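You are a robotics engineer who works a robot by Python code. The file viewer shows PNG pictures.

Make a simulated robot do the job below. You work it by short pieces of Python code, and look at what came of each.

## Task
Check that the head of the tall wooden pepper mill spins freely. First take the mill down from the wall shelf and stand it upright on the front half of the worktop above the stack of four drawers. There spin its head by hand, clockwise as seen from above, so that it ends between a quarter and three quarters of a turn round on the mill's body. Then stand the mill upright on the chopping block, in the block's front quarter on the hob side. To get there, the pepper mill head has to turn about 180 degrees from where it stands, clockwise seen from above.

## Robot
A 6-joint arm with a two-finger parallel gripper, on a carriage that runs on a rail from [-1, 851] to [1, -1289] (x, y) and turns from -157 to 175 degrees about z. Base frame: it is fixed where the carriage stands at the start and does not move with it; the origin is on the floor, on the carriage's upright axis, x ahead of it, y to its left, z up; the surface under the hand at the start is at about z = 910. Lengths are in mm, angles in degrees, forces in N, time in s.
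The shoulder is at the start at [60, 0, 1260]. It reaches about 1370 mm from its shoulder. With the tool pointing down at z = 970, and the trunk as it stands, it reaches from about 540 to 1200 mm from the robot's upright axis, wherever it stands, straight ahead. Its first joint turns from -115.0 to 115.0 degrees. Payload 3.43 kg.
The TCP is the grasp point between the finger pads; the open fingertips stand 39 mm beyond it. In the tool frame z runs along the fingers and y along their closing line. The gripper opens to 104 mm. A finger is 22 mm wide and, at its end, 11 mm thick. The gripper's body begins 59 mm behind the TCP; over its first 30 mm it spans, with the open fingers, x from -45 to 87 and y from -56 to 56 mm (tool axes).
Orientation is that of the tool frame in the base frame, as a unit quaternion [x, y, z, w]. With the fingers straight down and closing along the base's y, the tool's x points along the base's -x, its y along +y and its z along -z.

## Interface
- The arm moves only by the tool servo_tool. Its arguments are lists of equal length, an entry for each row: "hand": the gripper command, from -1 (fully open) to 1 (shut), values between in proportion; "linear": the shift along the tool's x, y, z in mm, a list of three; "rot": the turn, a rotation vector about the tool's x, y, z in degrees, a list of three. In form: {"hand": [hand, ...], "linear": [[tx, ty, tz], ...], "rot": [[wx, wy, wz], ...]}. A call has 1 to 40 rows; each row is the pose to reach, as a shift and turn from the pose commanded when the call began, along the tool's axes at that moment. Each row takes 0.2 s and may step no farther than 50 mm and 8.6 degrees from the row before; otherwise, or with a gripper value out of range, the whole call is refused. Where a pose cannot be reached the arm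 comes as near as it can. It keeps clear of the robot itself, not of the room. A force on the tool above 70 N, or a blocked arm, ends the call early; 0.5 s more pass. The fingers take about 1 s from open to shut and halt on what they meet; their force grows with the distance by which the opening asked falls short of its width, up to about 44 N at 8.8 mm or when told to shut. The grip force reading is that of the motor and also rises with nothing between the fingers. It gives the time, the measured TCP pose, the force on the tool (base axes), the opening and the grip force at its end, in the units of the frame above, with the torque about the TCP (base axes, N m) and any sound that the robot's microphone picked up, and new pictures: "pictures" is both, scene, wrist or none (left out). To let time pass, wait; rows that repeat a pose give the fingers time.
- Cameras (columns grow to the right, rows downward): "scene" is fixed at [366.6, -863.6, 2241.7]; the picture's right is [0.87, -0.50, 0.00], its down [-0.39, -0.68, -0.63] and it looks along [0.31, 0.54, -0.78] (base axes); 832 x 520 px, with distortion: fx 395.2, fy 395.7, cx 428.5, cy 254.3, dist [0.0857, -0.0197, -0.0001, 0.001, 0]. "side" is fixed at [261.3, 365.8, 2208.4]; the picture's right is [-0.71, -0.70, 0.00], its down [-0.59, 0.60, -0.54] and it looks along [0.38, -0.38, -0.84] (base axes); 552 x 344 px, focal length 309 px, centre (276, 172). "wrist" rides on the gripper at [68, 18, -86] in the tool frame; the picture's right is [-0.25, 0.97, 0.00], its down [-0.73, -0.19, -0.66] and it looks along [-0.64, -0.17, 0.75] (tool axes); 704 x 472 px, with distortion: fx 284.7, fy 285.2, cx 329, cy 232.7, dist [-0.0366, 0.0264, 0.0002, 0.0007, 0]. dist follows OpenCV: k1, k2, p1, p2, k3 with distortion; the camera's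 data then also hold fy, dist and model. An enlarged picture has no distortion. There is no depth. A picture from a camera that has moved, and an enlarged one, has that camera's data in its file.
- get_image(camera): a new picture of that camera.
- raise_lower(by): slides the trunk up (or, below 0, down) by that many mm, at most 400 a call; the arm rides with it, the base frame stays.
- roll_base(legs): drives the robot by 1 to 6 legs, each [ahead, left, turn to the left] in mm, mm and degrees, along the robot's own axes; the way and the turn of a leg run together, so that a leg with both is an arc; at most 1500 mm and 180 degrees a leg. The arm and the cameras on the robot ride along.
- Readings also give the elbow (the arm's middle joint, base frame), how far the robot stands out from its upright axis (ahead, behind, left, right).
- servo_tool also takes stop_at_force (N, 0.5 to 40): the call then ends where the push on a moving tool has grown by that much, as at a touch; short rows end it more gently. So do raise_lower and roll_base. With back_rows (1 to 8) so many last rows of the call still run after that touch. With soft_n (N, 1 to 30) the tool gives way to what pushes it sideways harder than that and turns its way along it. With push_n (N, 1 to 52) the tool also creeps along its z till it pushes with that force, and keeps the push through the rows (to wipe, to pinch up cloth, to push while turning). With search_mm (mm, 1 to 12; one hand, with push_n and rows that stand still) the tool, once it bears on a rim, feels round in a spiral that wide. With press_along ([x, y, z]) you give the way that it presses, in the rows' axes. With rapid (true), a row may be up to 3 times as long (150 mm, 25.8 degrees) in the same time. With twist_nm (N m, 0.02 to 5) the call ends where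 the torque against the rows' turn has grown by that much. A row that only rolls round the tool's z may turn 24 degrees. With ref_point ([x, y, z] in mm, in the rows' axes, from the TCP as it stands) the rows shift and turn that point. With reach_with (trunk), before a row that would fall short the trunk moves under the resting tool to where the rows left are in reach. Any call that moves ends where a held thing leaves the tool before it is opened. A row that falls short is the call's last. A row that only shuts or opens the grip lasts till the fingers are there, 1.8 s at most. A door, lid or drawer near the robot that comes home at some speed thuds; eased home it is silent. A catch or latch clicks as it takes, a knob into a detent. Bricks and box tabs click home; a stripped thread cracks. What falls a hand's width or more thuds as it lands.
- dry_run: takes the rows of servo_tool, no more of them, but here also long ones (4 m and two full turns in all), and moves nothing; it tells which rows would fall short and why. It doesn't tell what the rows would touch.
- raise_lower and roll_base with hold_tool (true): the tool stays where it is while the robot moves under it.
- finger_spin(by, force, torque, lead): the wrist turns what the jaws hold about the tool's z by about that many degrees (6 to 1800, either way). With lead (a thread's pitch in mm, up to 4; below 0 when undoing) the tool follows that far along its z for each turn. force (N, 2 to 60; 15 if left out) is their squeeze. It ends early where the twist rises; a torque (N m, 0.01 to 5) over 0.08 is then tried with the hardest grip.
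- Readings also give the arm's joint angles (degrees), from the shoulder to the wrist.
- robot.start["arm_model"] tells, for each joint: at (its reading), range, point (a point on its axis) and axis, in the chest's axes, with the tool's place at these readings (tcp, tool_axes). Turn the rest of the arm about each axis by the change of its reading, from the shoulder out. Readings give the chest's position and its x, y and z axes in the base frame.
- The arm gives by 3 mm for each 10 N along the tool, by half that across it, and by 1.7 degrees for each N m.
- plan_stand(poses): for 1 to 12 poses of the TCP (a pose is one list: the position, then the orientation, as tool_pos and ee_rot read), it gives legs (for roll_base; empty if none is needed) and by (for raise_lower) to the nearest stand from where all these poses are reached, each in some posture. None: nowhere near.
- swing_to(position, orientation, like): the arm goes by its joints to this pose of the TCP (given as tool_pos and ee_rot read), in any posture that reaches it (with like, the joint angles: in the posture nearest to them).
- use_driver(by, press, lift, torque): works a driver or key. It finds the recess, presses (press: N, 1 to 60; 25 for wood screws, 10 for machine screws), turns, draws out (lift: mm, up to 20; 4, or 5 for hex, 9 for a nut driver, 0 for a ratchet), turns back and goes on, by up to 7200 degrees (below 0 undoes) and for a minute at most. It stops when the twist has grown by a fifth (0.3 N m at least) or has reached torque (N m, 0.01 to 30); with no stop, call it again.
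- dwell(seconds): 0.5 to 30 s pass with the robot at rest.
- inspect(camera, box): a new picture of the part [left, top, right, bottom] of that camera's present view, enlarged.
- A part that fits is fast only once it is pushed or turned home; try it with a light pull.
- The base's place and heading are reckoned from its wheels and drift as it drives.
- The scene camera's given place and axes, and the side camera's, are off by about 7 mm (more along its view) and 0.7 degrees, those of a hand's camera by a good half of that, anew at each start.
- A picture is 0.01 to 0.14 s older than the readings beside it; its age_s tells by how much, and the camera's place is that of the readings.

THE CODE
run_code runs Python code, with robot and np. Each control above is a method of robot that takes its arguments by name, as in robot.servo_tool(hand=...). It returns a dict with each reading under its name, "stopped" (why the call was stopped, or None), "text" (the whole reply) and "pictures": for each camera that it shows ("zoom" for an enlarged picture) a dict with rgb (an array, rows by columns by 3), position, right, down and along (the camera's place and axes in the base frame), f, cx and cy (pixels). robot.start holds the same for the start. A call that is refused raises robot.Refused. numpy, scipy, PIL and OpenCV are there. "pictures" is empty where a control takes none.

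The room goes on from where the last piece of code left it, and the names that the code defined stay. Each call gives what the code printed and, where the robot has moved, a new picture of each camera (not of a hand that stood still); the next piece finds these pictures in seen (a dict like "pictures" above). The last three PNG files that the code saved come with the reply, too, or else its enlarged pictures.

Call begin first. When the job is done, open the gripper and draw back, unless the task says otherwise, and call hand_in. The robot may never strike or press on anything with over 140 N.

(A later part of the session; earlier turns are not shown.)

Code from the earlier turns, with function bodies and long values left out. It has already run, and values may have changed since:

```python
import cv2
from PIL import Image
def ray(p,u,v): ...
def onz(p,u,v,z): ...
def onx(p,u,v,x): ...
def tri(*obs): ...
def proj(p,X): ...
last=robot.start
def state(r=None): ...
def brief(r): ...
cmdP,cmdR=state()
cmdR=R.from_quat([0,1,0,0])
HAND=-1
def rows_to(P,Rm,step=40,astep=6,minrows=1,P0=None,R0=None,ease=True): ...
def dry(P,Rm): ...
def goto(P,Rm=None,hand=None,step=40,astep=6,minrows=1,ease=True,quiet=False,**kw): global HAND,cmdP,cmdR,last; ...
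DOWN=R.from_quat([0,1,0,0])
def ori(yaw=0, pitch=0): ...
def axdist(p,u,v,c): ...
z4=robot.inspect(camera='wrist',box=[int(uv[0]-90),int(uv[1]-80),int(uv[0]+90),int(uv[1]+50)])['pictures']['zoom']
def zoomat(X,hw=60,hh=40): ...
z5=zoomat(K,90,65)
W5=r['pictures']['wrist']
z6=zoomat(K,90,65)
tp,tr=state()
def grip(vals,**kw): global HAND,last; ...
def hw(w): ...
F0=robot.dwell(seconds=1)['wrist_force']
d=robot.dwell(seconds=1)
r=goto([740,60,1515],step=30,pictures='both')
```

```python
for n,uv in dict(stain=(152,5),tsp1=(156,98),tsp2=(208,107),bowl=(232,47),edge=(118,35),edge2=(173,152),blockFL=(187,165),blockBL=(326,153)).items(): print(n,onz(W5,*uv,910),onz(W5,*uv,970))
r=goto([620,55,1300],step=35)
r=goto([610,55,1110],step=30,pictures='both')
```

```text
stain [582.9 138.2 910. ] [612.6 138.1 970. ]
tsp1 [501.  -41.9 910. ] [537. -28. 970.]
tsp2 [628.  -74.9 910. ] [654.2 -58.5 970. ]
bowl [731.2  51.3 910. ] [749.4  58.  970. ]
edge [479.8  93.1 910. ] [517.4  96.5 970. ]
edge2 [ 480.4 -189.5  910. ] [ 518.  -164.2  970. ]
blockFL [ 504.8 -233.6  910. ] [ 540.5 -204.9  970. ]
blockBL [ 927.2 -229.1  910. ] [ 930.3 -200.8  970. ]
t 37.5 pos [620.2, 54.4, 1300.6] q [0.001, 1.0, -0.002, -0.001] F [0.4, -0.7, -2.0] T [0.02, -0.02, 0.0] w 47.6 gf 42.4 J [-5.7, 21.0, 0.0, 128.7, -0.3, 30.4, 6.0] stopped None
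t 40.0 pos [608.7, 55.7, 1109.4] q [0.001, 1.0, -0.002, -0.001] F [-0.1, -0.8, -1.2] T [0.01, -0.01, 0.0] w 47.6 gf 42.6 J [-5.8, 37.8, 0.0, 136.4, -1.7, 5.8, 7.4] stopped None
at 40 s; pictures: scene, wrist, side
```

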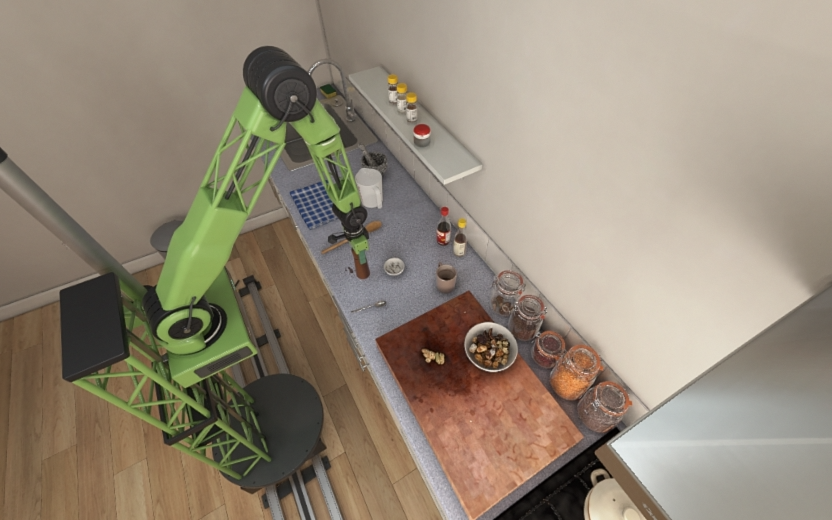

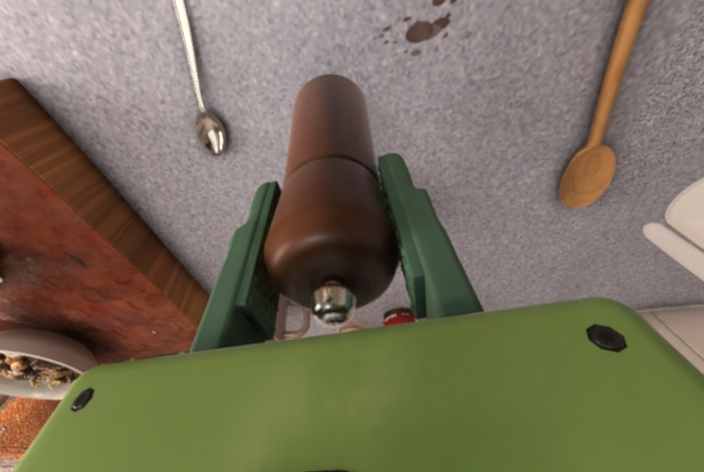

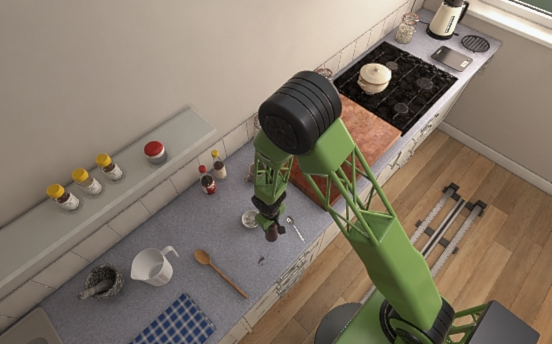

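```python
r=goto([610,50,1160],step=30)
r=robot.raise_lower(by=-300,hold_tool=True); last=r; print(r['text'])
```

```text
t 41.0 pos [611.3, 50.0, 1159.3] q [0.001, 1.0, -0.002, -0.001] F [-0.5, 0.9, -1.6] T [-0.01, -0.02, 0.02] w 47.6 gf 42.0 J [-5.2, 32.8, 0.0, 135.4, -0.8, 11.9, 6.1] stopped None
time_s: 45.9
tool_pos: [611.1, 50.0, 1159.5]
ee_rot: [0.001, 1.0, -0.002, -0.001]
wrist_force: [-0.2, 0.5, -1.4]
ft_torque: [0.01, 0.0, 0.0]
grip_width: 47.6
grasp_force: 42.5
joint angles: [-5.3, 10.3, 0.0, 119.5, -0.2, 50.2, 5.4]
elbow: [226.3, 12.2, 1633.7]
trunk travel left (down, up): [-575.0, 415.0]
robot x, y, heading: [-0.7, -4.4, -0.2]
stands out: [672.0, 266.0, 1082.0, 1519.0]
chest position: [0.1, 0.3, 962.3]
chest axes: [[1.0, 0.0, -0.0001], [0.0, 1.0, 0.0], [0.0001, 0.0, 1.0]]
at 46 s; pictures: scene, wrist, side
```

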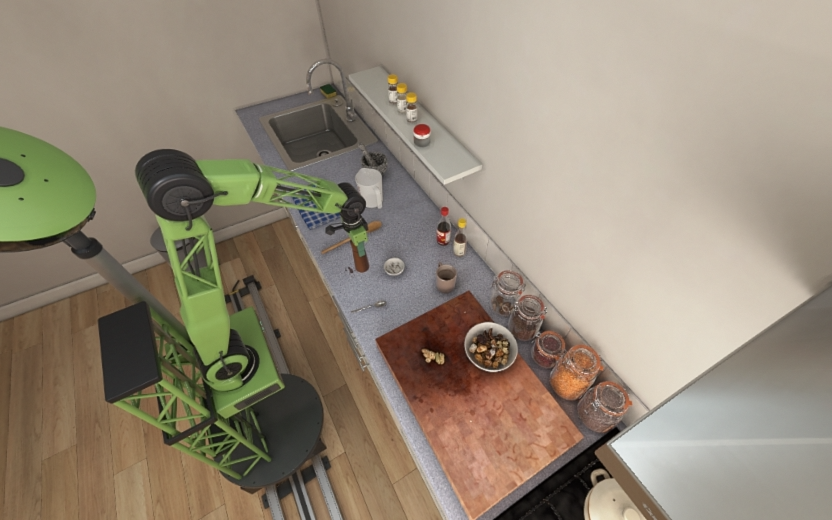

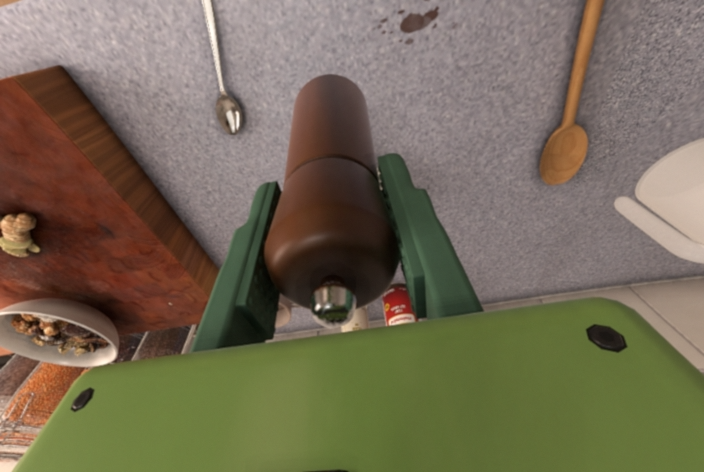

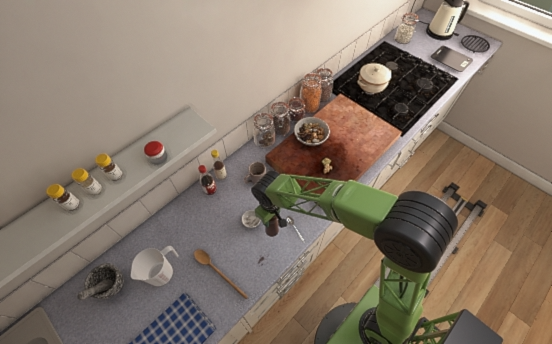

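```python
r=goto([610,45,1065],ori(0,0),step=25)
r=goto([610,45,1035],step=1.5,ease=False,stop_at_force=3,pictures='wrist')
d=robot.dwell(seconds=1); last=d; brief(d)
```

```text
t 47.4 pos [608.4, 44.5, 1064.3] q [0.001, 1.0, -0.002, 0.0] F [-0.3, 0.2, -1.7] T [-0.02, 0.0, 0.03] w 47.6 gf 42.9 J [-4.7, 15.9, 0.0, 126.5, -0.3, 37.7, 4.9] stopped None
!! time_s: 50.8
tool_pos: [608.7, 45.8, 1046.2]
ee_rot: [0.001, 1.0, -0.002, -0.001]
wrist_force: [-0.7, -0.5, -1.7]
ft_torque: [-0.04, -0.03, -0.04]
grip_width: 47.6
grasp_force: 42.4
joint angles: [-4.7, 17.1, 0.0, 127.5, -0.3, 35.5, 5.0]
elbow: [306.1, 18.6, 1607.7]
joints allow a turn about the tool's z of: [160.0, -170.0]
trunk travel left (down, up): [-578.0, 412.0]
robot x, y, heading: [-0.7, -4.4, -0.2]
stands out: [673.0, 266.0, 1082.0, 1519.0]
chest position: [0.1, 0.3, 962.3]
chest axes: [[1.0, 0.0, -0.0001], [0.0, 1.0, 0.0], [0.0001, 0.0, 1.0]]
stopped in row 15: the force on the tool changed by as much as was asked; the commanded pose now lies on the row's line, as far along as the tool got
t 50.8 pos [608.7, 45.8, 1046.2] q [0.001, 1.0, -0.002, -0.001] F [-0.7, -0.5, -1.7] T [-0.04, -0.03, -0.04] w 47.6 gf 42.4 J [-4.7, 17.1, 0.0, 127.5, -0.3, 35.5, 5.0] stopped stopped in row 15: the force on the tool changed by as much as was asked; the commanded pose now lies on the row's line, as far along as the tool got
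t 51.8 pos [608.7, 45.8, 1046.3] q [0.001, 1.0, -0.002, -0.001] F [-0.3, 0.1, -1.7] T [-0.02, 0.02, 0.03] w 47.6 gf 42.1 J [-4.7, 17.1, 0.0, 127.5, -0.3, 35.5, 5.0] stopped None
at 52 s; pictures: scene, wrist, side
```

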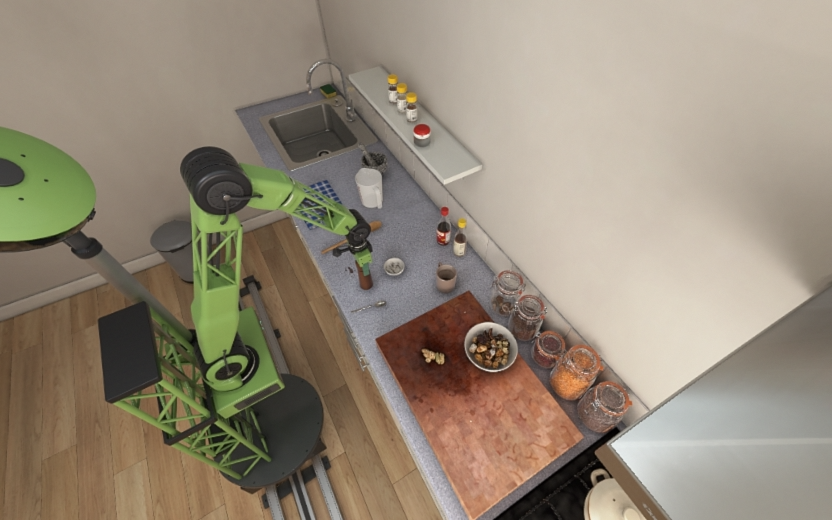

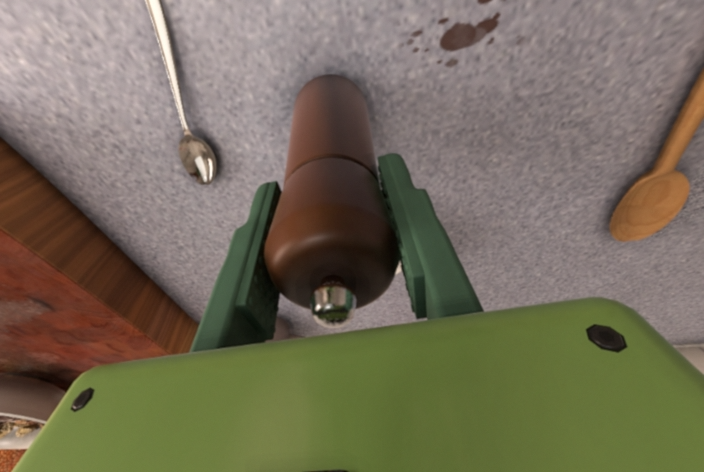

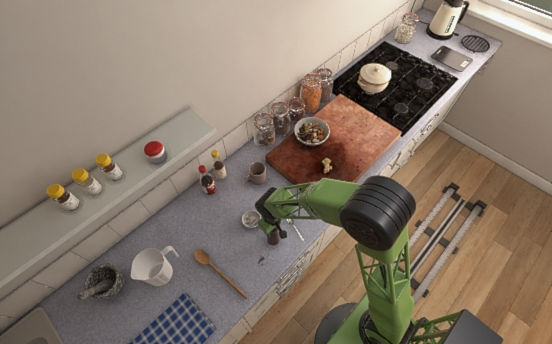

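```python
def nudge(dv,rows=4,**kw):
    global cmdP,last
    d=cmdR.inv().apply(np.array(dv,float)).tolist()
    r=robot.servo_tool(hand=[HAND]*rows,linear=[d]*rows,rot=[[0,0,0]]*rows,**kw)
    cmdP=cmdP+np.array(dv,float); last=r; brief(r); return r
for i in range(6):
    r=nudge([0,0,-0.7],rows=5)
    if r['wrist_force'][2]>0.3: break
```

```text
t 52.9 pos [609.4, 44.9, 1046.8] q [0.001, 1.0, -0.001, 0.0] F [-0.2, 0.4, -0.9] T [0.0, -0.01, 0.01] w 47.6 gf 42.8 J [-4.6, 17.1, 0.0, 127.6, -0.2, 35.4, 4.8] stopped None
t 54.0 pos [609.4, 45.0, 1046.8] q [0.001, 1.0, -0.002, -0.001] F [0.5, 0.2, 3.4] T [0.01, -0.01, 0.0] w 47.6 gf 42.7 J [-4.7, 17.1, 0.0, 127.5, -0.3, 35.4, 4.9] stopped None
at 54 s; pictures: scene, wrist, side
```

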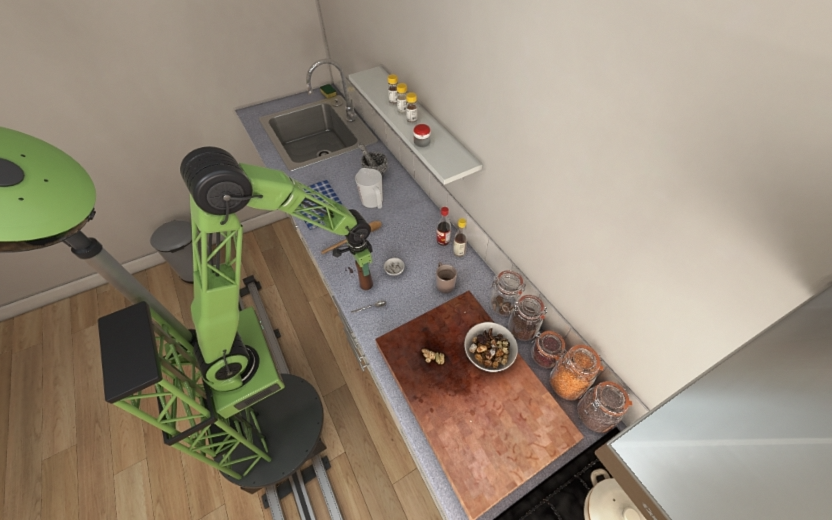

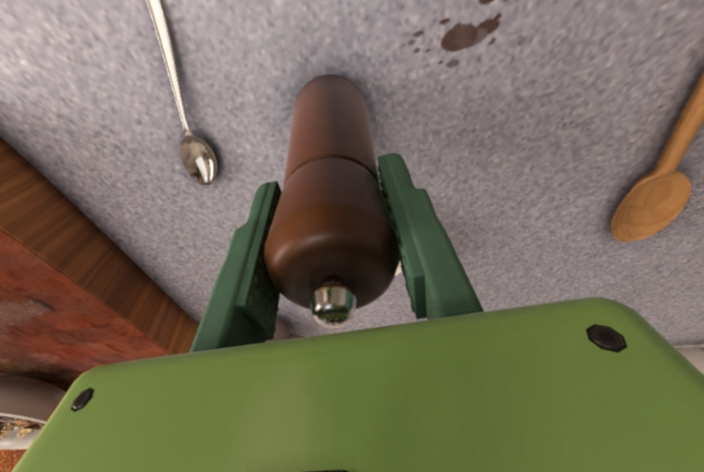

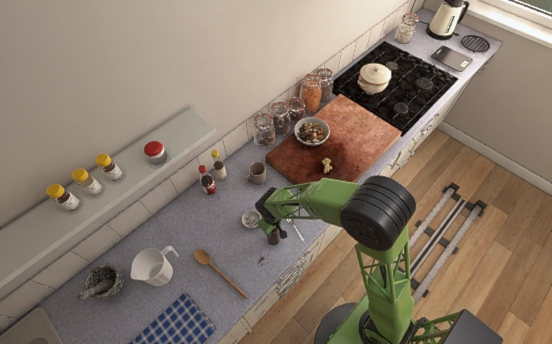

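```python
C=np.array([609.4,45.0]); ZB=910.
grip([hw(x) for x in (42,46,50,56,70,90,104,104)])
r=goto([C[0],C[1],1065],step=15)
r=goto([C[0]-70,C[1],1065],step=20,pictures='both')
def snap(tag=None):
    p=robot.get_image(camera='wrist')['pictures']['wrist']
    out=[]
    for zs in ([915,1030],[1030,1095]):
        pts=np.array([[C[0]+29*np.cos(a),C[1]+29*np.sin(a),z] for a in np.linspace(0,6.28,16) for z in zs])
        uv=proj(p,pts); lo=uv.min(0)-5; hi=uv.max(0)+5
        out.append(robot.inspect(camera='wrist',box=[int(lo[0]),int(max(0,lo[1])),int(hi[0]),int(hi[1])])['pictures']['zoom'])
    return out
V0={0:snap()}
```

```text
t 56.8 pos [609.4, 45.0, 1046.9] q [0.001, 1.0, -0.002, -0.001] F [0.2, -1.1, -0.3] T [0.0, 0.01, 0.01] w 104.0 gf 0.0 J [-4.7, 17.1, 0.0, 127.5, -0.4, 35.5, 5.0] stopped None
t 57.8 pos [611.6, 44.0, 1066.4] q [0.001, 1.0, -0.002, 0.0] F [-0.9, -0.3, 0.5] T [0.02, 0.01, 0.03] w 104.0 gf 0.0 J [-4.6, 15.8, 0.0, 126.2, -0.3, 38.0, 4.9] stopped None
t 59.4 pos [540.2, 43.6, 1063.5] q [0.001, 1.0, -0.002, 0.0] F [-0.8, 0.6, -0.4] T [0.03, -0.01, 0.0] w 104.0 gf 0.0 J [-5.3, 11.4, 0.0, 133.9, -0.4, 34.8, 5.6] stopped None
at 59 s; pictures: scene, wrist, side, 056_zoom.png, 057_zoom.png
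```

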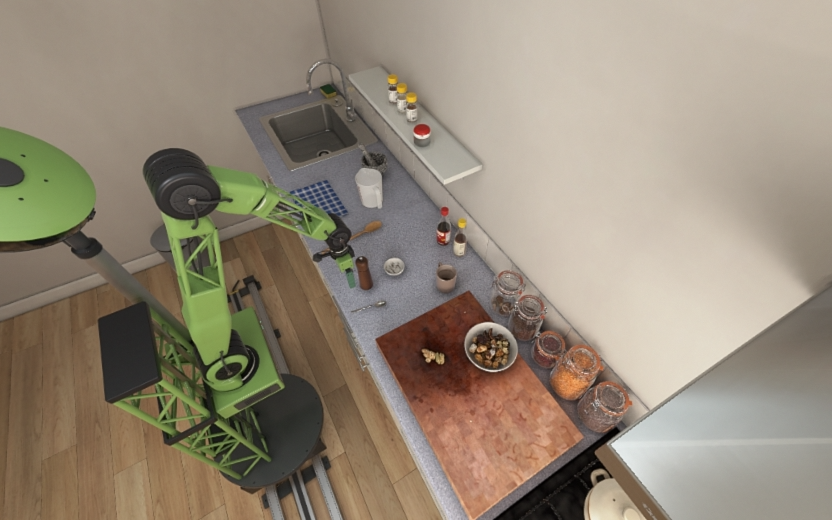

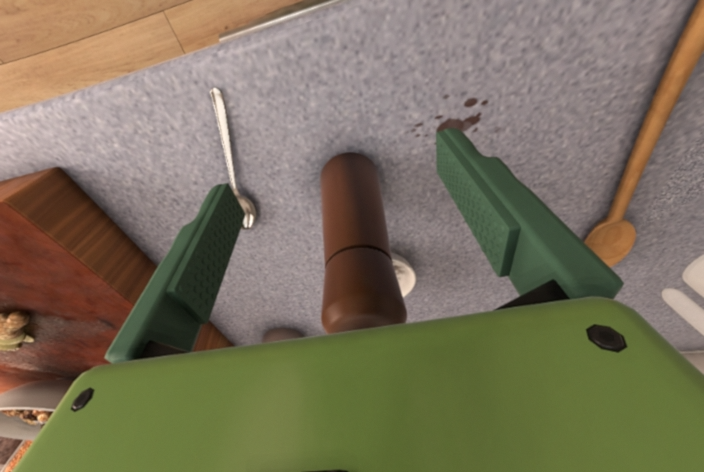

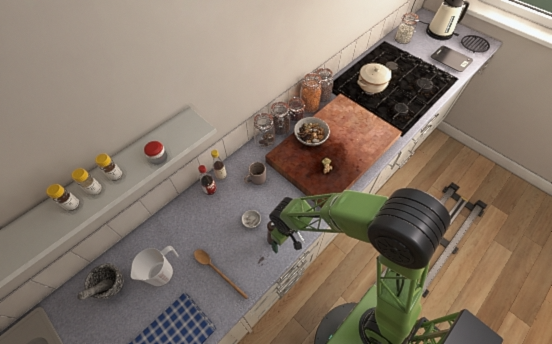

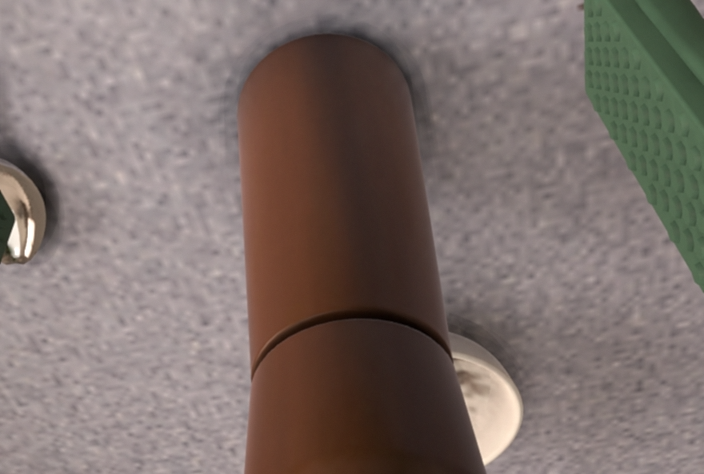

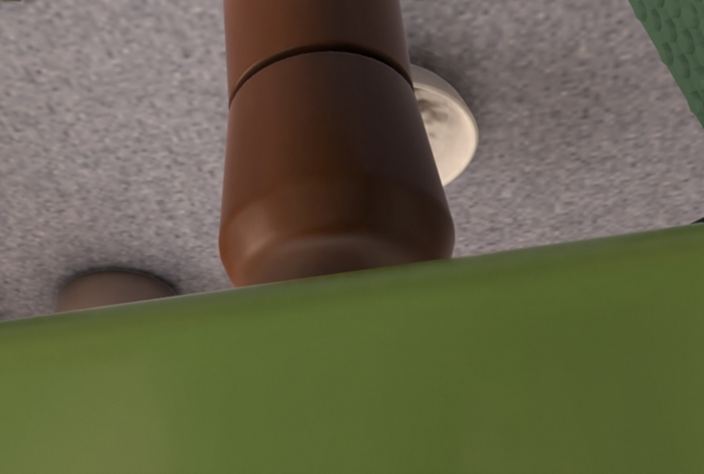

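```python
def rad(h): return np.interp(h,[0,8,65,119,123,157,165],[27,27.4,24.4,22,22,23.8,20])
def unwrap(p,h0,h1,Cc=None,zb=None,da=0.5,dh=0.5):
    Cc=C if Cc is None else Cc; zb=ZB if zb is None else zb
    a=np.radians(np.arange(0,360,da)); h=np.arange(h1,h0,-dh)
    A,H=np.meshgrid(a,h); rr=rad(H)
    X=np.stack([Cc[0]+rr*np.cos(A),Cc[1]+rr*np.sin(A),zb+H],-1)
    uv=proj(p,X.reshape(-1,3)).reshape(*A.shape,2).astype(np.float32)
    im=cv2.remap(p['rgb'].astype(np.float32),uv[...,0],uv[...,1],cv2.INTER_LINEAR)
    v=p['position'][:2]-X[...,:2]; v/=np.linalg.norm(v,axis=-1,keepdims=True)
    c=v[...,0]*np.cos(A)+v[...,1]*np.sin(A)
    m=(c>0.45)&(uv[...,0]>1)&(uv[...,0]<p['rgb'].shape[1]-2)&(uv[...,1]>1)&(uv[...,1]<p['rgb'].shape[0]-2)
    return im,m
def hpass(im,m,s1=1.0,s2=8):
    g=np.log(im[...,0]+im[...,1]*0.5+1)
    w=m.astype(np.float32)
    def bl(x,s):
        xp=np.concatenate([x[:,-60:],x,x[:,:60]],1); return cv2.GaussianBlur(xp,(0,0),s)[:,60:-60]
    return (bl(g*w,s1)/(bl(w,s1)+1e-6)-bl(g*w,s2)/(bl(w,s2)+1e-6))*m
ib,mb=unwrap(V0[0][0],8,116); ih,mh=unwrap(V0[0][1],126,155)
t=np.vstack([hpass(ih,mh),hpass(ib,mb)])
print(t[t!=0].std()*1000)
Image.fromarray(cv2.resize(np.clip(128+t*5000,0,255).astype(np.uint8)[:,200:540],None,fx=3,fy=3)).save('uw.png')
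```

```text
24.687948
at 59 s; pictures: uw.png
```

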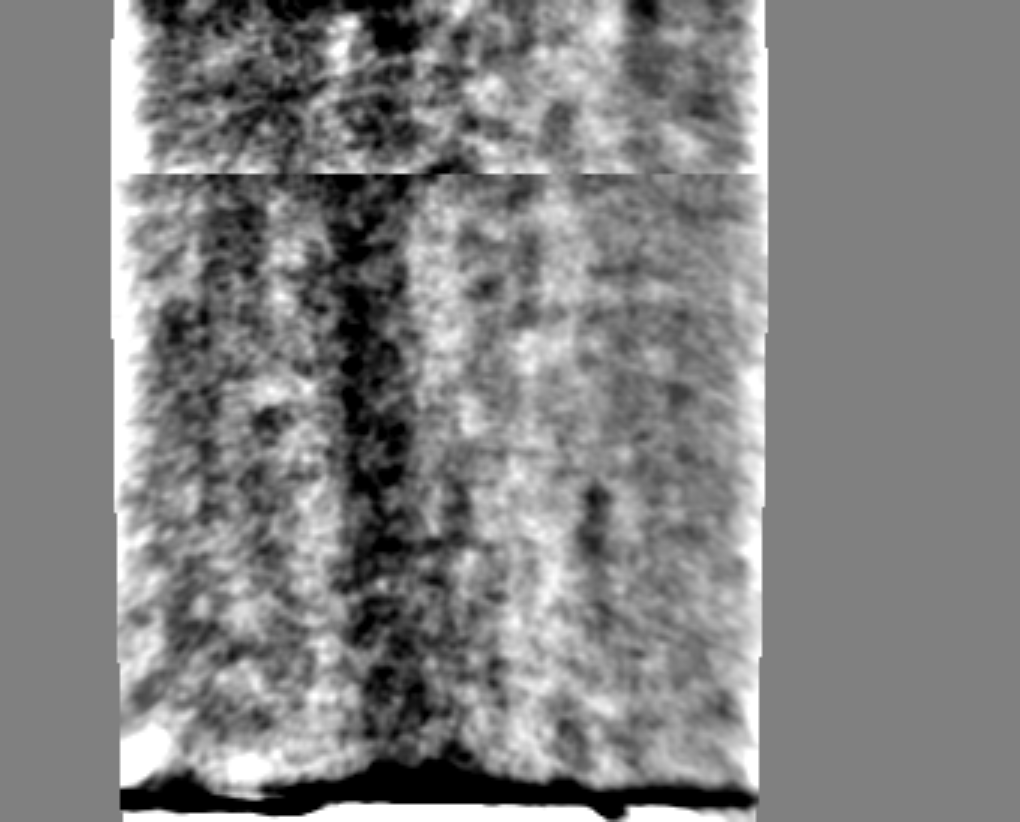

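```python
YAW=0.
def orbit(yaw,radial=70,z=1075,dstep=6):
    global YAW,cmdP,cmdR,last
    while abs(yaw-YAW)>1e-6:
        tgt=YAW+np.clip(yaw-YAW,-150,150)
        n=int(np.ceil(abs(tgt-YAW)/dstep)); lin=[];rot=[]
        for y in np.linspace(YAW,tgt,n+1)[1:]:
            P=np.array([C[0]-radial*np.cos(np.radians(y)),C[1]-radial*np.sin(np.radians(y)),z])
            lin.append(cmdR.inv().apply(P-cmdP).tolist()); rot.append((cmdR.inv()*ori(y)).as_rotvec(degrees=True).tolist())
        r=robot.servo_tool(hand=[HAND]*n,linear=lin,rot=rot); last=r
        if r['stopped']: print(r['text']); cmdP,cmdR=state(r); raise RuntimeError
        cmdP,cmdR,YAW=P,ori(tgt),tgt
    brief(last)
r=goto([C[0]-70,C[1],1075],ori(0),step=20)
V0={0:snap()}
for y in (30,60,90):
    orbit(y); V0[y]=snap()
def tex(views,**k):
    ib,mb=unwrap(views[0],14,114,**k); ih,mh=unwrap(views[1],128,154,**k)
    def f(im,m):
        t=hpass(im,m,1.5,14); w=m.astype(np.float32)
        t=t-cv2.GaussianBlur(t*w,(0,0),sigmaX=0.5,sigmaY=20)/(cv2.GaussianBlur(w,(0,0),sigmaX=0.5,sigmaY=20)+1e-6)
        m2=cv2.erode(m.astype(np.uint8),np.ones((1,21)))>0
        return np.clip(t,-.03,.03)*m2,m2
    return f(ib,mb),f(ih,mh)
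T0={y:tex(v) for y,v in V0.items()}
def show(T,name):
    rows=[np.vstack([t[1][0],t[0][0],np.ones((4,720))]) for t in T.values()]
    Image.fromarray(np.clip(128+np.vstack(rows)*8000,0,255).astype(np.uint8)).save(name)
show(T0,'uw.png')
def corr(a,b,maxdh=10):
    (ta,ma),(tb,mb)=a,b; best=np.full(720,-1.);
    F=lambda x:np.fft.rfft(x,axis=1)
    for dh in range(-maxdh,maxdh+1,2):
        tb2=np.roll(tb,dh,0); mb2=np.roll(mb,dh,0).astype(float)
        cc=lambda x,y:np.fft.irfft((F(y)*np.conj(F(x))).sum(0),720)
        n=cc(ma.astype(float),mb2)
        c=cc(ta,tb2)/np.sqrt(np.maximum(cc(ta**2,mb2)*cc(ma.astype(float),tb2**2),1e-12))
        c[n<60*ta.shape[0]]=-1
        best=np.maximum(best,c)
    return best
def peaks(c,k=3):
    c=c.copy(); out=[]
    for _ in range(k):
        i=int(c.argmax()); out.append((((i/2+180)%360)-180,round(float(c[i]),2))); c[(np.arange(i-16,i+17))%720]=-1
    return out
for a,b in [(0,30),(30,60),(60,90),(0,60),(30,90)]:
    print(a,b,'body',peaks(corr(T0[a][0],T0[b][0])),'head',peaks(corr(T0[a][1],T0[b][1])))
```

```text
t 60.1 pos [539.7, 43.2, 1073.1] q [0.0, 1.0, 0.001, 0.002] F [-0.5, -0.2, -0.1] T [0.02, -0.02, 0.02] w 104.0 gf 0.1 J [-5.1, 10.6, 0.0, 133.3, 0.3, 35.8, 4.9] stopped None
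t 61.4 pos [548.7, 8.8, 1072.6] q [-0.26, 0.966, 0.003, 0.003] F [-0.7, -0.3, -0.3] T [0.04, -0.02, 0.0] w 104.0 gf 0.1 J [-0.8, 11.0, 0.0, 132.7, 0.7, 35.9, -29.9] stopped None
t 62.8 pos [574.9, -15.1, 1073.6] q [-0.503, 0.864, 0.003, 0.002] F [0.6, -0.9, 0.0] T [-0.03, -0.02, 0.05] w 104.0 gf 0.0 J [2.0, 12.8, 0.0, 129.7, 0.5, 37.5, -62.7] stopped None
t 64.1 pos [608.8, -25.6, 1074.6] q [0.708, -0.706, -0.001, -0.001] F [-0.4, 1.0, -0.1] T [-0.01, 0.01, 0.0] w 104.0 gf 0.0 J [2.8, 15.1, 0.0, 125.8, 0.3, 39.0, -93.2] stopped None
0 30 body [(2.5, 0.55), (79.0, 0.45), (14.0, 0.43)] head [(100.0, 0.56), (1.5, 0.44), (91.5, 0.36)]
30 60 body [(0.0, 0.55), (-19.0, 0.52), (17.5, 0.46)] head [(1.5, 0.49), (-26.5, 0.47), (-39.5, 0.36)]
60 90 body [(-2.0, 0.56), (18.0, 0.46), (-11.0, 0.44)] head [(-40.0, 0.31), (-2.5, 0.31), (14.5, 0.29)]
0 60 body [(3.5, 0.6), (23.0, 0.49), (14.5, 0.48)] head [(3.5, 0.54), (28.0, 0.32), (72.0, 0.32)]
30 90 body [(-2.5, 0.47), (6.0, 0.39), (85.0, 0.39)] head [(-7.5, 0.51), (1.0, 0.39), (117.5, 0.31)]
at 64 s; pictures: scene, wrist, side, uw.png
```

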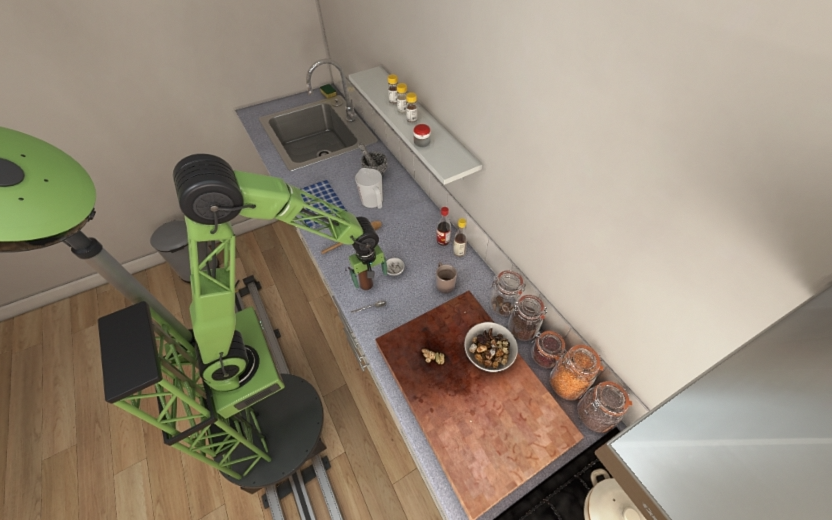

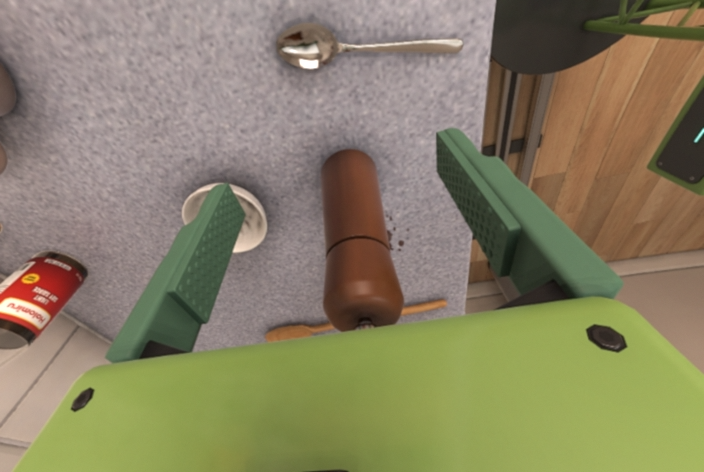

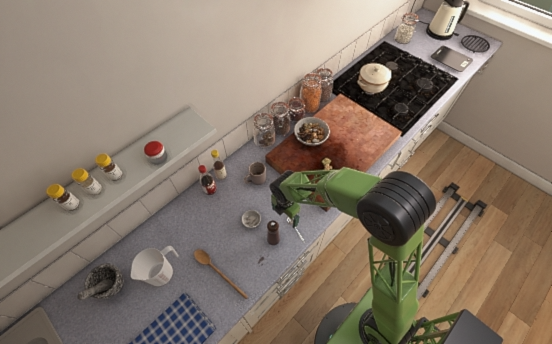

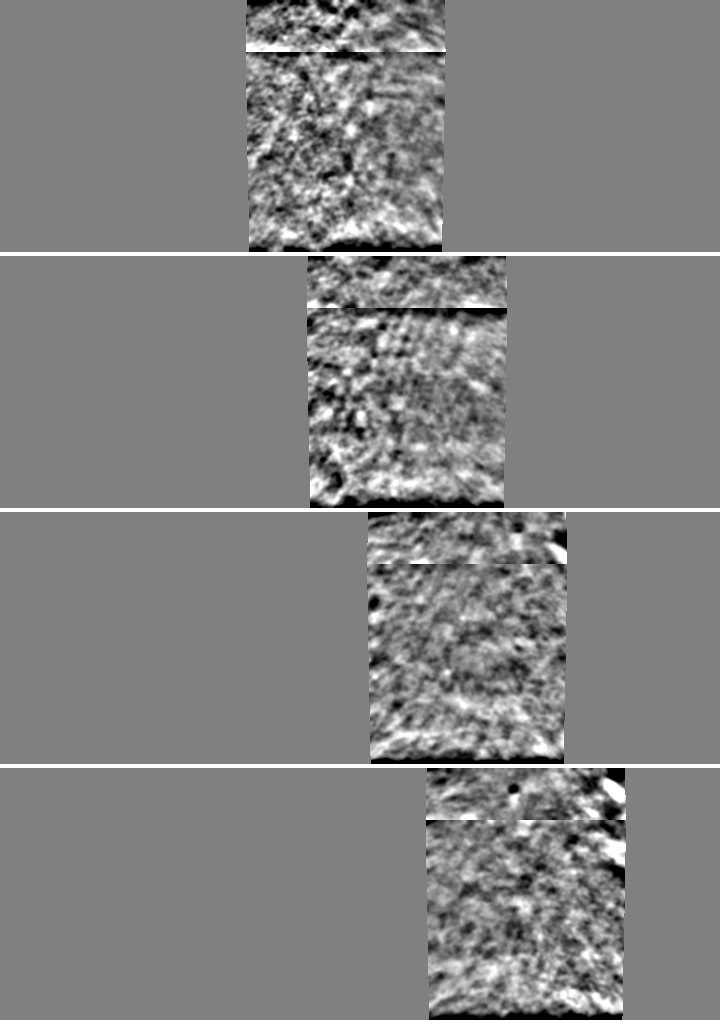

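```python
for y in (120,150):
    orbit(y); V0[y]=snap()
for y in (-30,-60,-90,-120,-155):
    orbit(y); V0[y]=snap()
def tex(views,**k):
    ib,mb=unwrap(views[0],26,110,**k); ih,mh=unwrap(views[1],129,151,**k)
    def f(im,m):
        t=hpass(im,m,1.5,7); w=m.astype(np.float32)
        t=t-cv2.GaussianBlur(t*w,(0,0),sigmaX=0.5,sigmaY=12)/(cv2.GaussianBlur(w,(0,0),sigmaX=0.5,sigmaY=12)+1e-6)
        m2=cv2.erode(m.astype(np.uint8),np.ones((1,21)))>0
        sd=np.sqrt(cv2.GaussianBlur(t*t*m2,(0,0),12)/(cv2.GaussianBlur(m2.astype(np.float32),(0,0),12)+1e-6))+1e-3
        return np.clip(t/sd,-3,3)*m2*0.006,m2
    return f(ib,mb),f(ih,mh)
T0={y:tex(V0[y]) for y in sorted(V0)}
ys=sorted(V0)
for a,b in zip(ys,ys[1:]+ys[:1]):
    print(a,b,'body',peaks(corr(T0[a][0],T0[b][0],6)),'head',peaks(corr(T0[a][1],T0[b][1],6)))
Image.fromarray(np.hstack([V0[90][1]['rgb'][:,150:550],V0[120][1]['rgb'][:,150:550],V0[-90][1]['rgb'][:,150:550]])).save('heads.png')
```

```text
t 65.6 pos [644.3, -15.3, 1073.7] q [0.867, -0.498, -0.003, -0.004] F [-0.5, -0.2, 0.0] T [0.0, 0.02, 0.01] w 104.0 gf 0.0 J [1.8, 17.5, 0.0, 121.9, 0.8, 40.7, -122.7] stopped None
t 66.9 pos [670.6, 9.5, 1074.4] q [0.967, -0.255, 0.001, -0.003] F [1.3, -0.4, 0.0] T [0.02, -0.01, 0.01] w 104.0 gf 0.0 J [-0.8, 19.0, 0.0, 119.1, 0.3, 41.9, -149.9] stopped None
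t 73.8 pos [548.8, 79.2, 1074.7] q [0.256, 0.967, -0.001, 0.001] F [0.2, -0.6, 1.0] T [0.01, -0.02, 0.02] w 104.0 gf 0.1 J [-9.2, 11.5, 0.0, 131.8, 0.0, 36.7, 39.0] stopped None
t 75.2 pos [575.5, 104.9, 1075.1] q [0.499, 0.866, 0.0, 0.001] F [-0.7, 0.0, -0.4] T [-0.03, 0.0, 0.01] w 104.0 gf 0.1 J [-11.5, 13.5, 0.0, 128.5, 0.0, 38.1, 71.5] stopped None
t 76.6 pos [611.5, 113.7, 1074.5] q [0.706, 0.709, 0.001, -0.001] F [-0.3, -0.1, -0.5] T [-0.02, 0.0, 0.02] w 104.0 gf 0.1 J [-11.7, 15.8, 0.0, 124.6, 0.1, 39.7, 101.4] stopped None
t 78.0 pos [645.0, 103.7, 1075.4] q [0.865, 0.501, -0.001, -0.002] F [-0.2, 0.5, -0.2] T [0.0, -0.03, 0.0] w 104.0 gf 0.0 J [-10.0, 18.0, 0.0, 120.7, 0.4, 41.4, 129.5] stopped None
t 79.6 pos [673.7, 72.9, 1074.1] q [0.976, 0.219, 0.0, -0.003] F [-0.5, 0.7, 0.5] T [0.03, 0.04, -0.04] w 104.0 gf 0.0 J [-6.6, 19.5, 0.0, 118.2, 0.5, 42.3, 160.9] stopped None
-155 -120 body [(3.0, 0.32), (85.5, 0.17), (13.0, 0.15)] head [(-36.5, 0.41), (101.5, 0.33), (19.0, 0.31)]
-120 -90 body [(-3.0, 0.23), (46.5, 0.18), (-30.0, 0.17)] head [(90.0, 0.4), (98.5, 0.23), (63.5, 0.21)]
-90 -60 body [(2.0, 0.2), (-17.5, 0.19), (-6.5, 0.14)] head [(21.5, 0.29), (99.5, 0.28), (-21.5, 0.25)]
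-60 -30 body [(1.5, 0.18), (65.5, 0.13), (96.0, 0.12)] head [(-30.5, 0.37), (-20.5, 0.32), (16.5, 0.3)]
-30 0 body [(-3.5, 0.22), (69.0, 0.16), (83.5, 0.15)] head [(-1.5, 0.25), (95.0, 0.25), (78.5, 0.23)]
0 30 body [(2.0, 0.3), (66.5, 0.14), (46.0, 0.13)] head [(1.0, 0.41), (97.5, 0.28), (-31.0, 0.24)]
30 60 body [(0.0, 0.33), (-26.5, 0.18), (9.0, 0.16)] head [(-31.5, 0.27), (86.5, 0.27), (2.0, 0.27)]
60 90 body [(-2.5, 0.4), (-30.0, 0.17), (-12.5, 0.15)] head [(-2.5, 0.41), (-40.0, 0.26), (82.5, 0.22)]
90 120 body [(2.5, 0.44), (91.0, 0.16), (69.0, 0.15)] head [(2.5, 0.38), (96.5, 0.27), (18.0, 0.24)]
120 150 body [(0.0, 0.4), (-16.0, 0.17), (80.0, 0.17)] head [(92.0, 0.26), (18.0, 0.21), (1.0, 0.2)]
150 -155 body [(-0.5, 0.28), (103.5, 0.22), (94.5, 0.17)] head [(24.5, 0.36), (106.0, 0.26), (118.0, 0.22)]
at 80 s; pictures: scene, wrist, side, heads.png
```

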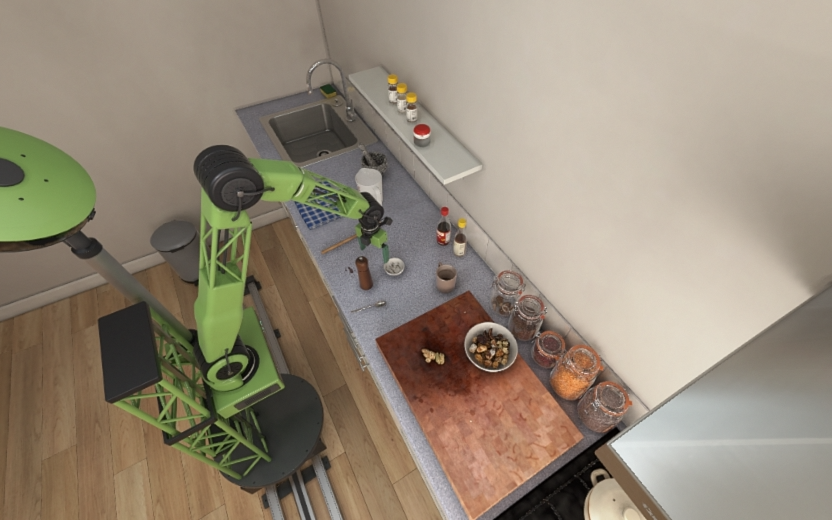

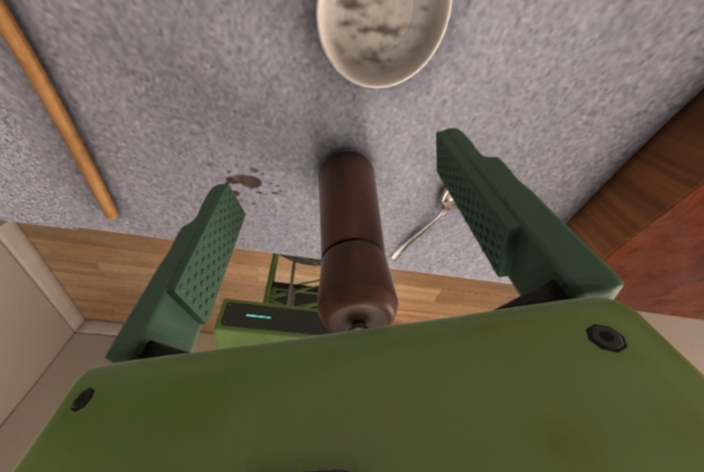

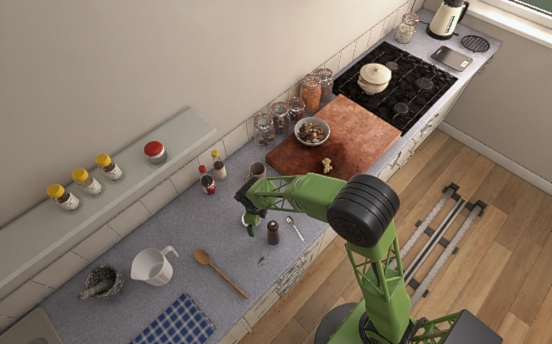

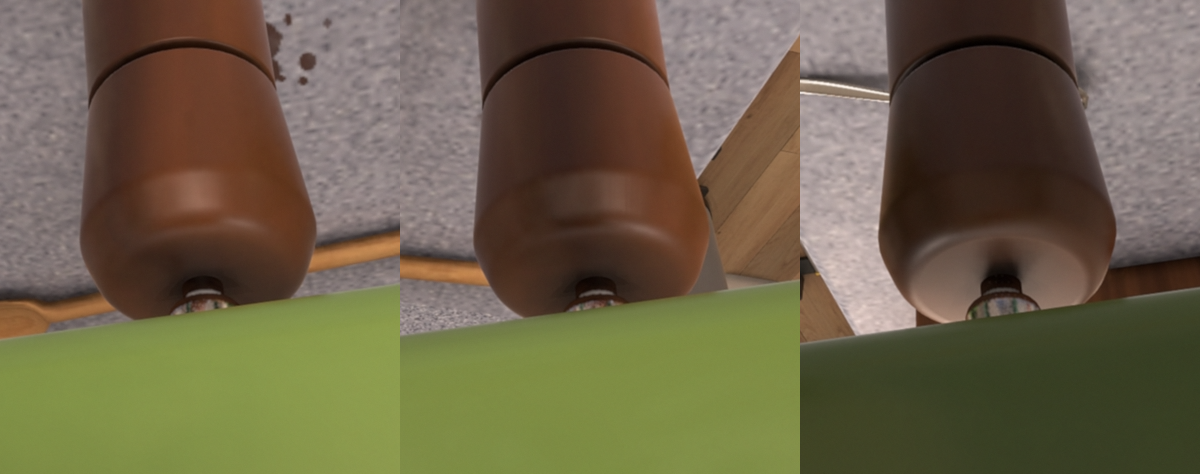

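```python
r=goto([cmdP[0],cmdP[1],1150],step=30,quiet=True)
r=goto([C[0],C[1],1150],ori(-30),astep=8,quiet=True)
r=goto([C[0],C[1],1150],ori(90),astep=8)
r=goto([C[0],C[1],1080],step=20,stop_at_force=5,pictures='wrist')
def settle(P,Rm=None,n=3,tol=0.4):
    global cmdP,cmdR,last
    for i in range(n):
        r=robot.servo_tool(hand=[HAND]*3,linear=[[0,0,0]]*3,rot=[[0,0,0]]*3); last=r
        e=np.array(P)-np.array(r['tool_pos'])
        if np.abs(e).max()<tol: break
        r=robot.servo_tool(hand=[HAND]*3,linear=[cmdR.inv().apply(e).tolist()]*3,rot=[[0,0,0]]*3); last=r
    cmdP=np.array(P,float); brief(last)
settle([C[0],C[1],1080],n=2,tol=0.7)
grip([hw(x) for x in (80,65,58,54)])
r=grip([hw(x) for x in (50,47,44,41,38,38,38)],pictures='both')
```

```text
t 90.9 pos [610.0, 43.8, 1150.3] q [0.708, -0.706, 0.0, -0.002] F [0.3, -0.6, -0.3] T [-0.02, -0.02, -0.01] w 104.0 gf 0.0 J [-4.4, 10.8, 0.0, 120.4, 0.3, 48.7, -86.0] stopped None
t 94.1 pos [609.8, 43.4, 1080.7] q [0.708, -0.706, 0.0, -0.002] F [0.5, 0.8, 0.4] T [-0.01, -0.02, -0.04] w 104.0 gf 0.1 J [-4.4, 14.8, 0.0, 125.4, 0.3, 39.7, -86.1] stopped None
t 96.9 pos [609.3, 45.9, 1082.2] q [0.708, -0.706, 0.0, -0.002] F [0.0, 0.1, 0.2] T [0.0, 0.01, 0.02] w 104.0 gf 0.0 J [-4.7, 14.7, 0.0, 125.4, 0.3, 39.8, -85.8] stopped None
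t 98.7 pos [609.2, 46.0, 1082.3] q [0.708, -0.706, 0.0, -0.002] F [-0.1, 0.3, 0.5] T [-0.01, 0.02, -0.02] w 53.7 gf 0.5 J [-4.7, 14.7, 0.0, 125.5, 0.3, 39.8, -85.8] stopped None
t 100.7 pos [609.1, 46.0, 1082.0] q [0.708, -0.706, 0.0, -0.002] F [-0.6, 0.3, -0.7] T [-0.01, 0.0, 0.0] w 47.7 gf 42.7 J [-4.7, 14.7, 0.0, 125.5, 0.3, 39.6, -85.8] stopped None
at 101 s; pictures: scene, wrist, side
```

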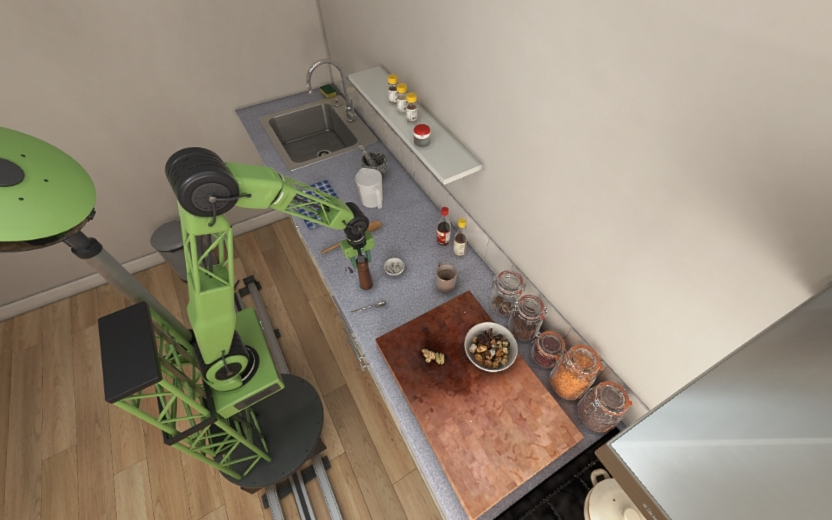

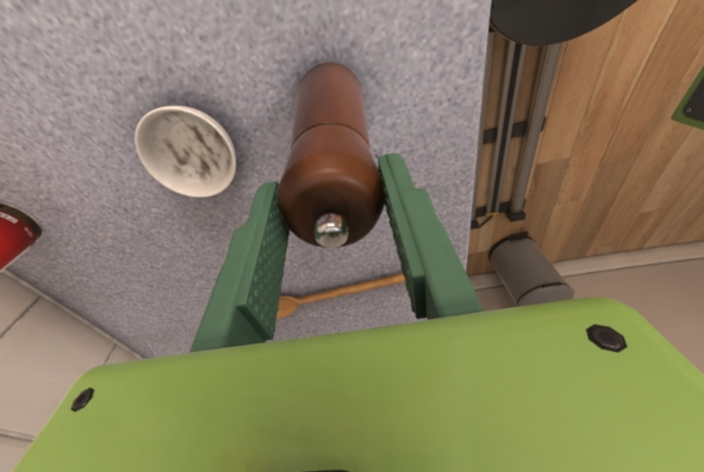

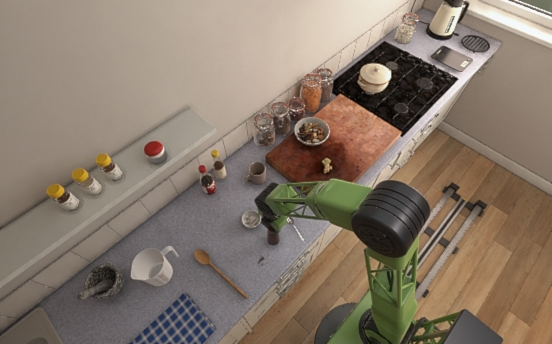

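```python
def gripzoom(): return robot.inspect(camera='wrist',box=[265,55,400,175])['pictures']['zoom']
def knobzoom(): return robot.inspect(camera='wrist',box=[290,185,375,260])['pictures']['zoom']
r=robot.servo_tool(hand=[HAND]*8,linear=[[0,0,0]]*8,rot=[[0,0,0]]*8,push_n=6); last=r; brief(r)
G={0:gripzoom()}; KN={0:knobzoom()}
def spin(deg,step=3):
    global last
    n=int(round(deg/step))
    r=robot.servo_tool(hand=[HAND]*n,linear=[[0,0,0]]*n,rot=[[0,0,deg*(i+1)/n] for i in range(n)],push_n=6,twist_nm=0.3,pictures='wrist'); last=r
    brief(r); print('yaw',(state(r)[1]*DOWN.inv()).as_euler('zyx',degrees=True))
    return r
r=spin(45); print(r['text'])
G[45]=gripzoom(); KN[45]=knobzoom()
Image.fromarray(np.vstack([np.hstack([G[0]['rgb'],G[45]['rgb']]),np.hstack([KN[0]['rgb'],KN[45]['rgb']])])).save('cmp.png')
```

```text
t 102.5 pos [609.0, 46.0, 1082.0] q [0.708, -0.706, 0.0, -0.003] F [-0.6, -0.1, 5.8] T [0.03, 0.01, 0.03] w 47.7 gf 43.0 J [-4.7, 14.7, 0.0, 125.5, 0.3, 39.6, -85.8] stopped None
t 105.9 pos [609.8, 45.7, 1082.0] q [-0.384, 0.923, -0.001, 0.002] F [1.4, -0.8, 5.1] T [-0.21, -0.24, 0.03] w 47.7 gf 41.9 J [-4.7, 14.7, 0.0, 125.5, 0.0, 39.5, -40.4] stopped None
yaw [45.2 -0.3 -0. ]
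time_s: 105.9
tool_pos: [609.8, 45.7, 1082.0]
ee_rot: [-0.384, 0.923, -0.001, 0.002]
wrist_force: [1.4, -0.8, 5.1]
ft_torque: [-0.21, -0.24, 0.03]
grip_width: 47.7
grasp_force: 41.9
joint angles: [-4.7, 14.7, 0.0, 125.5, 0.0, 39.5, -40.4]
elbow: [278.5, 19.5, 1617.0]
joints allow a turn about the tool's z of: [210.0, -130.0]
trunk travel left (down, up): [-578.0, 412.0]
robot x, y, heading: [-0.7, -4.4, -0.2]
stands out: [671.0, 267.0, 1082.0, 1519.0]
chest position: [0.0, 0.2, 962.3]
chest axes: [[1.0, 0.0, 0.0], [0.0, 1.0, 0.0001], [0.0, -0.0001, 1.0]]
at 106 s; pictures: scene, wrist, side, cmp.png
```

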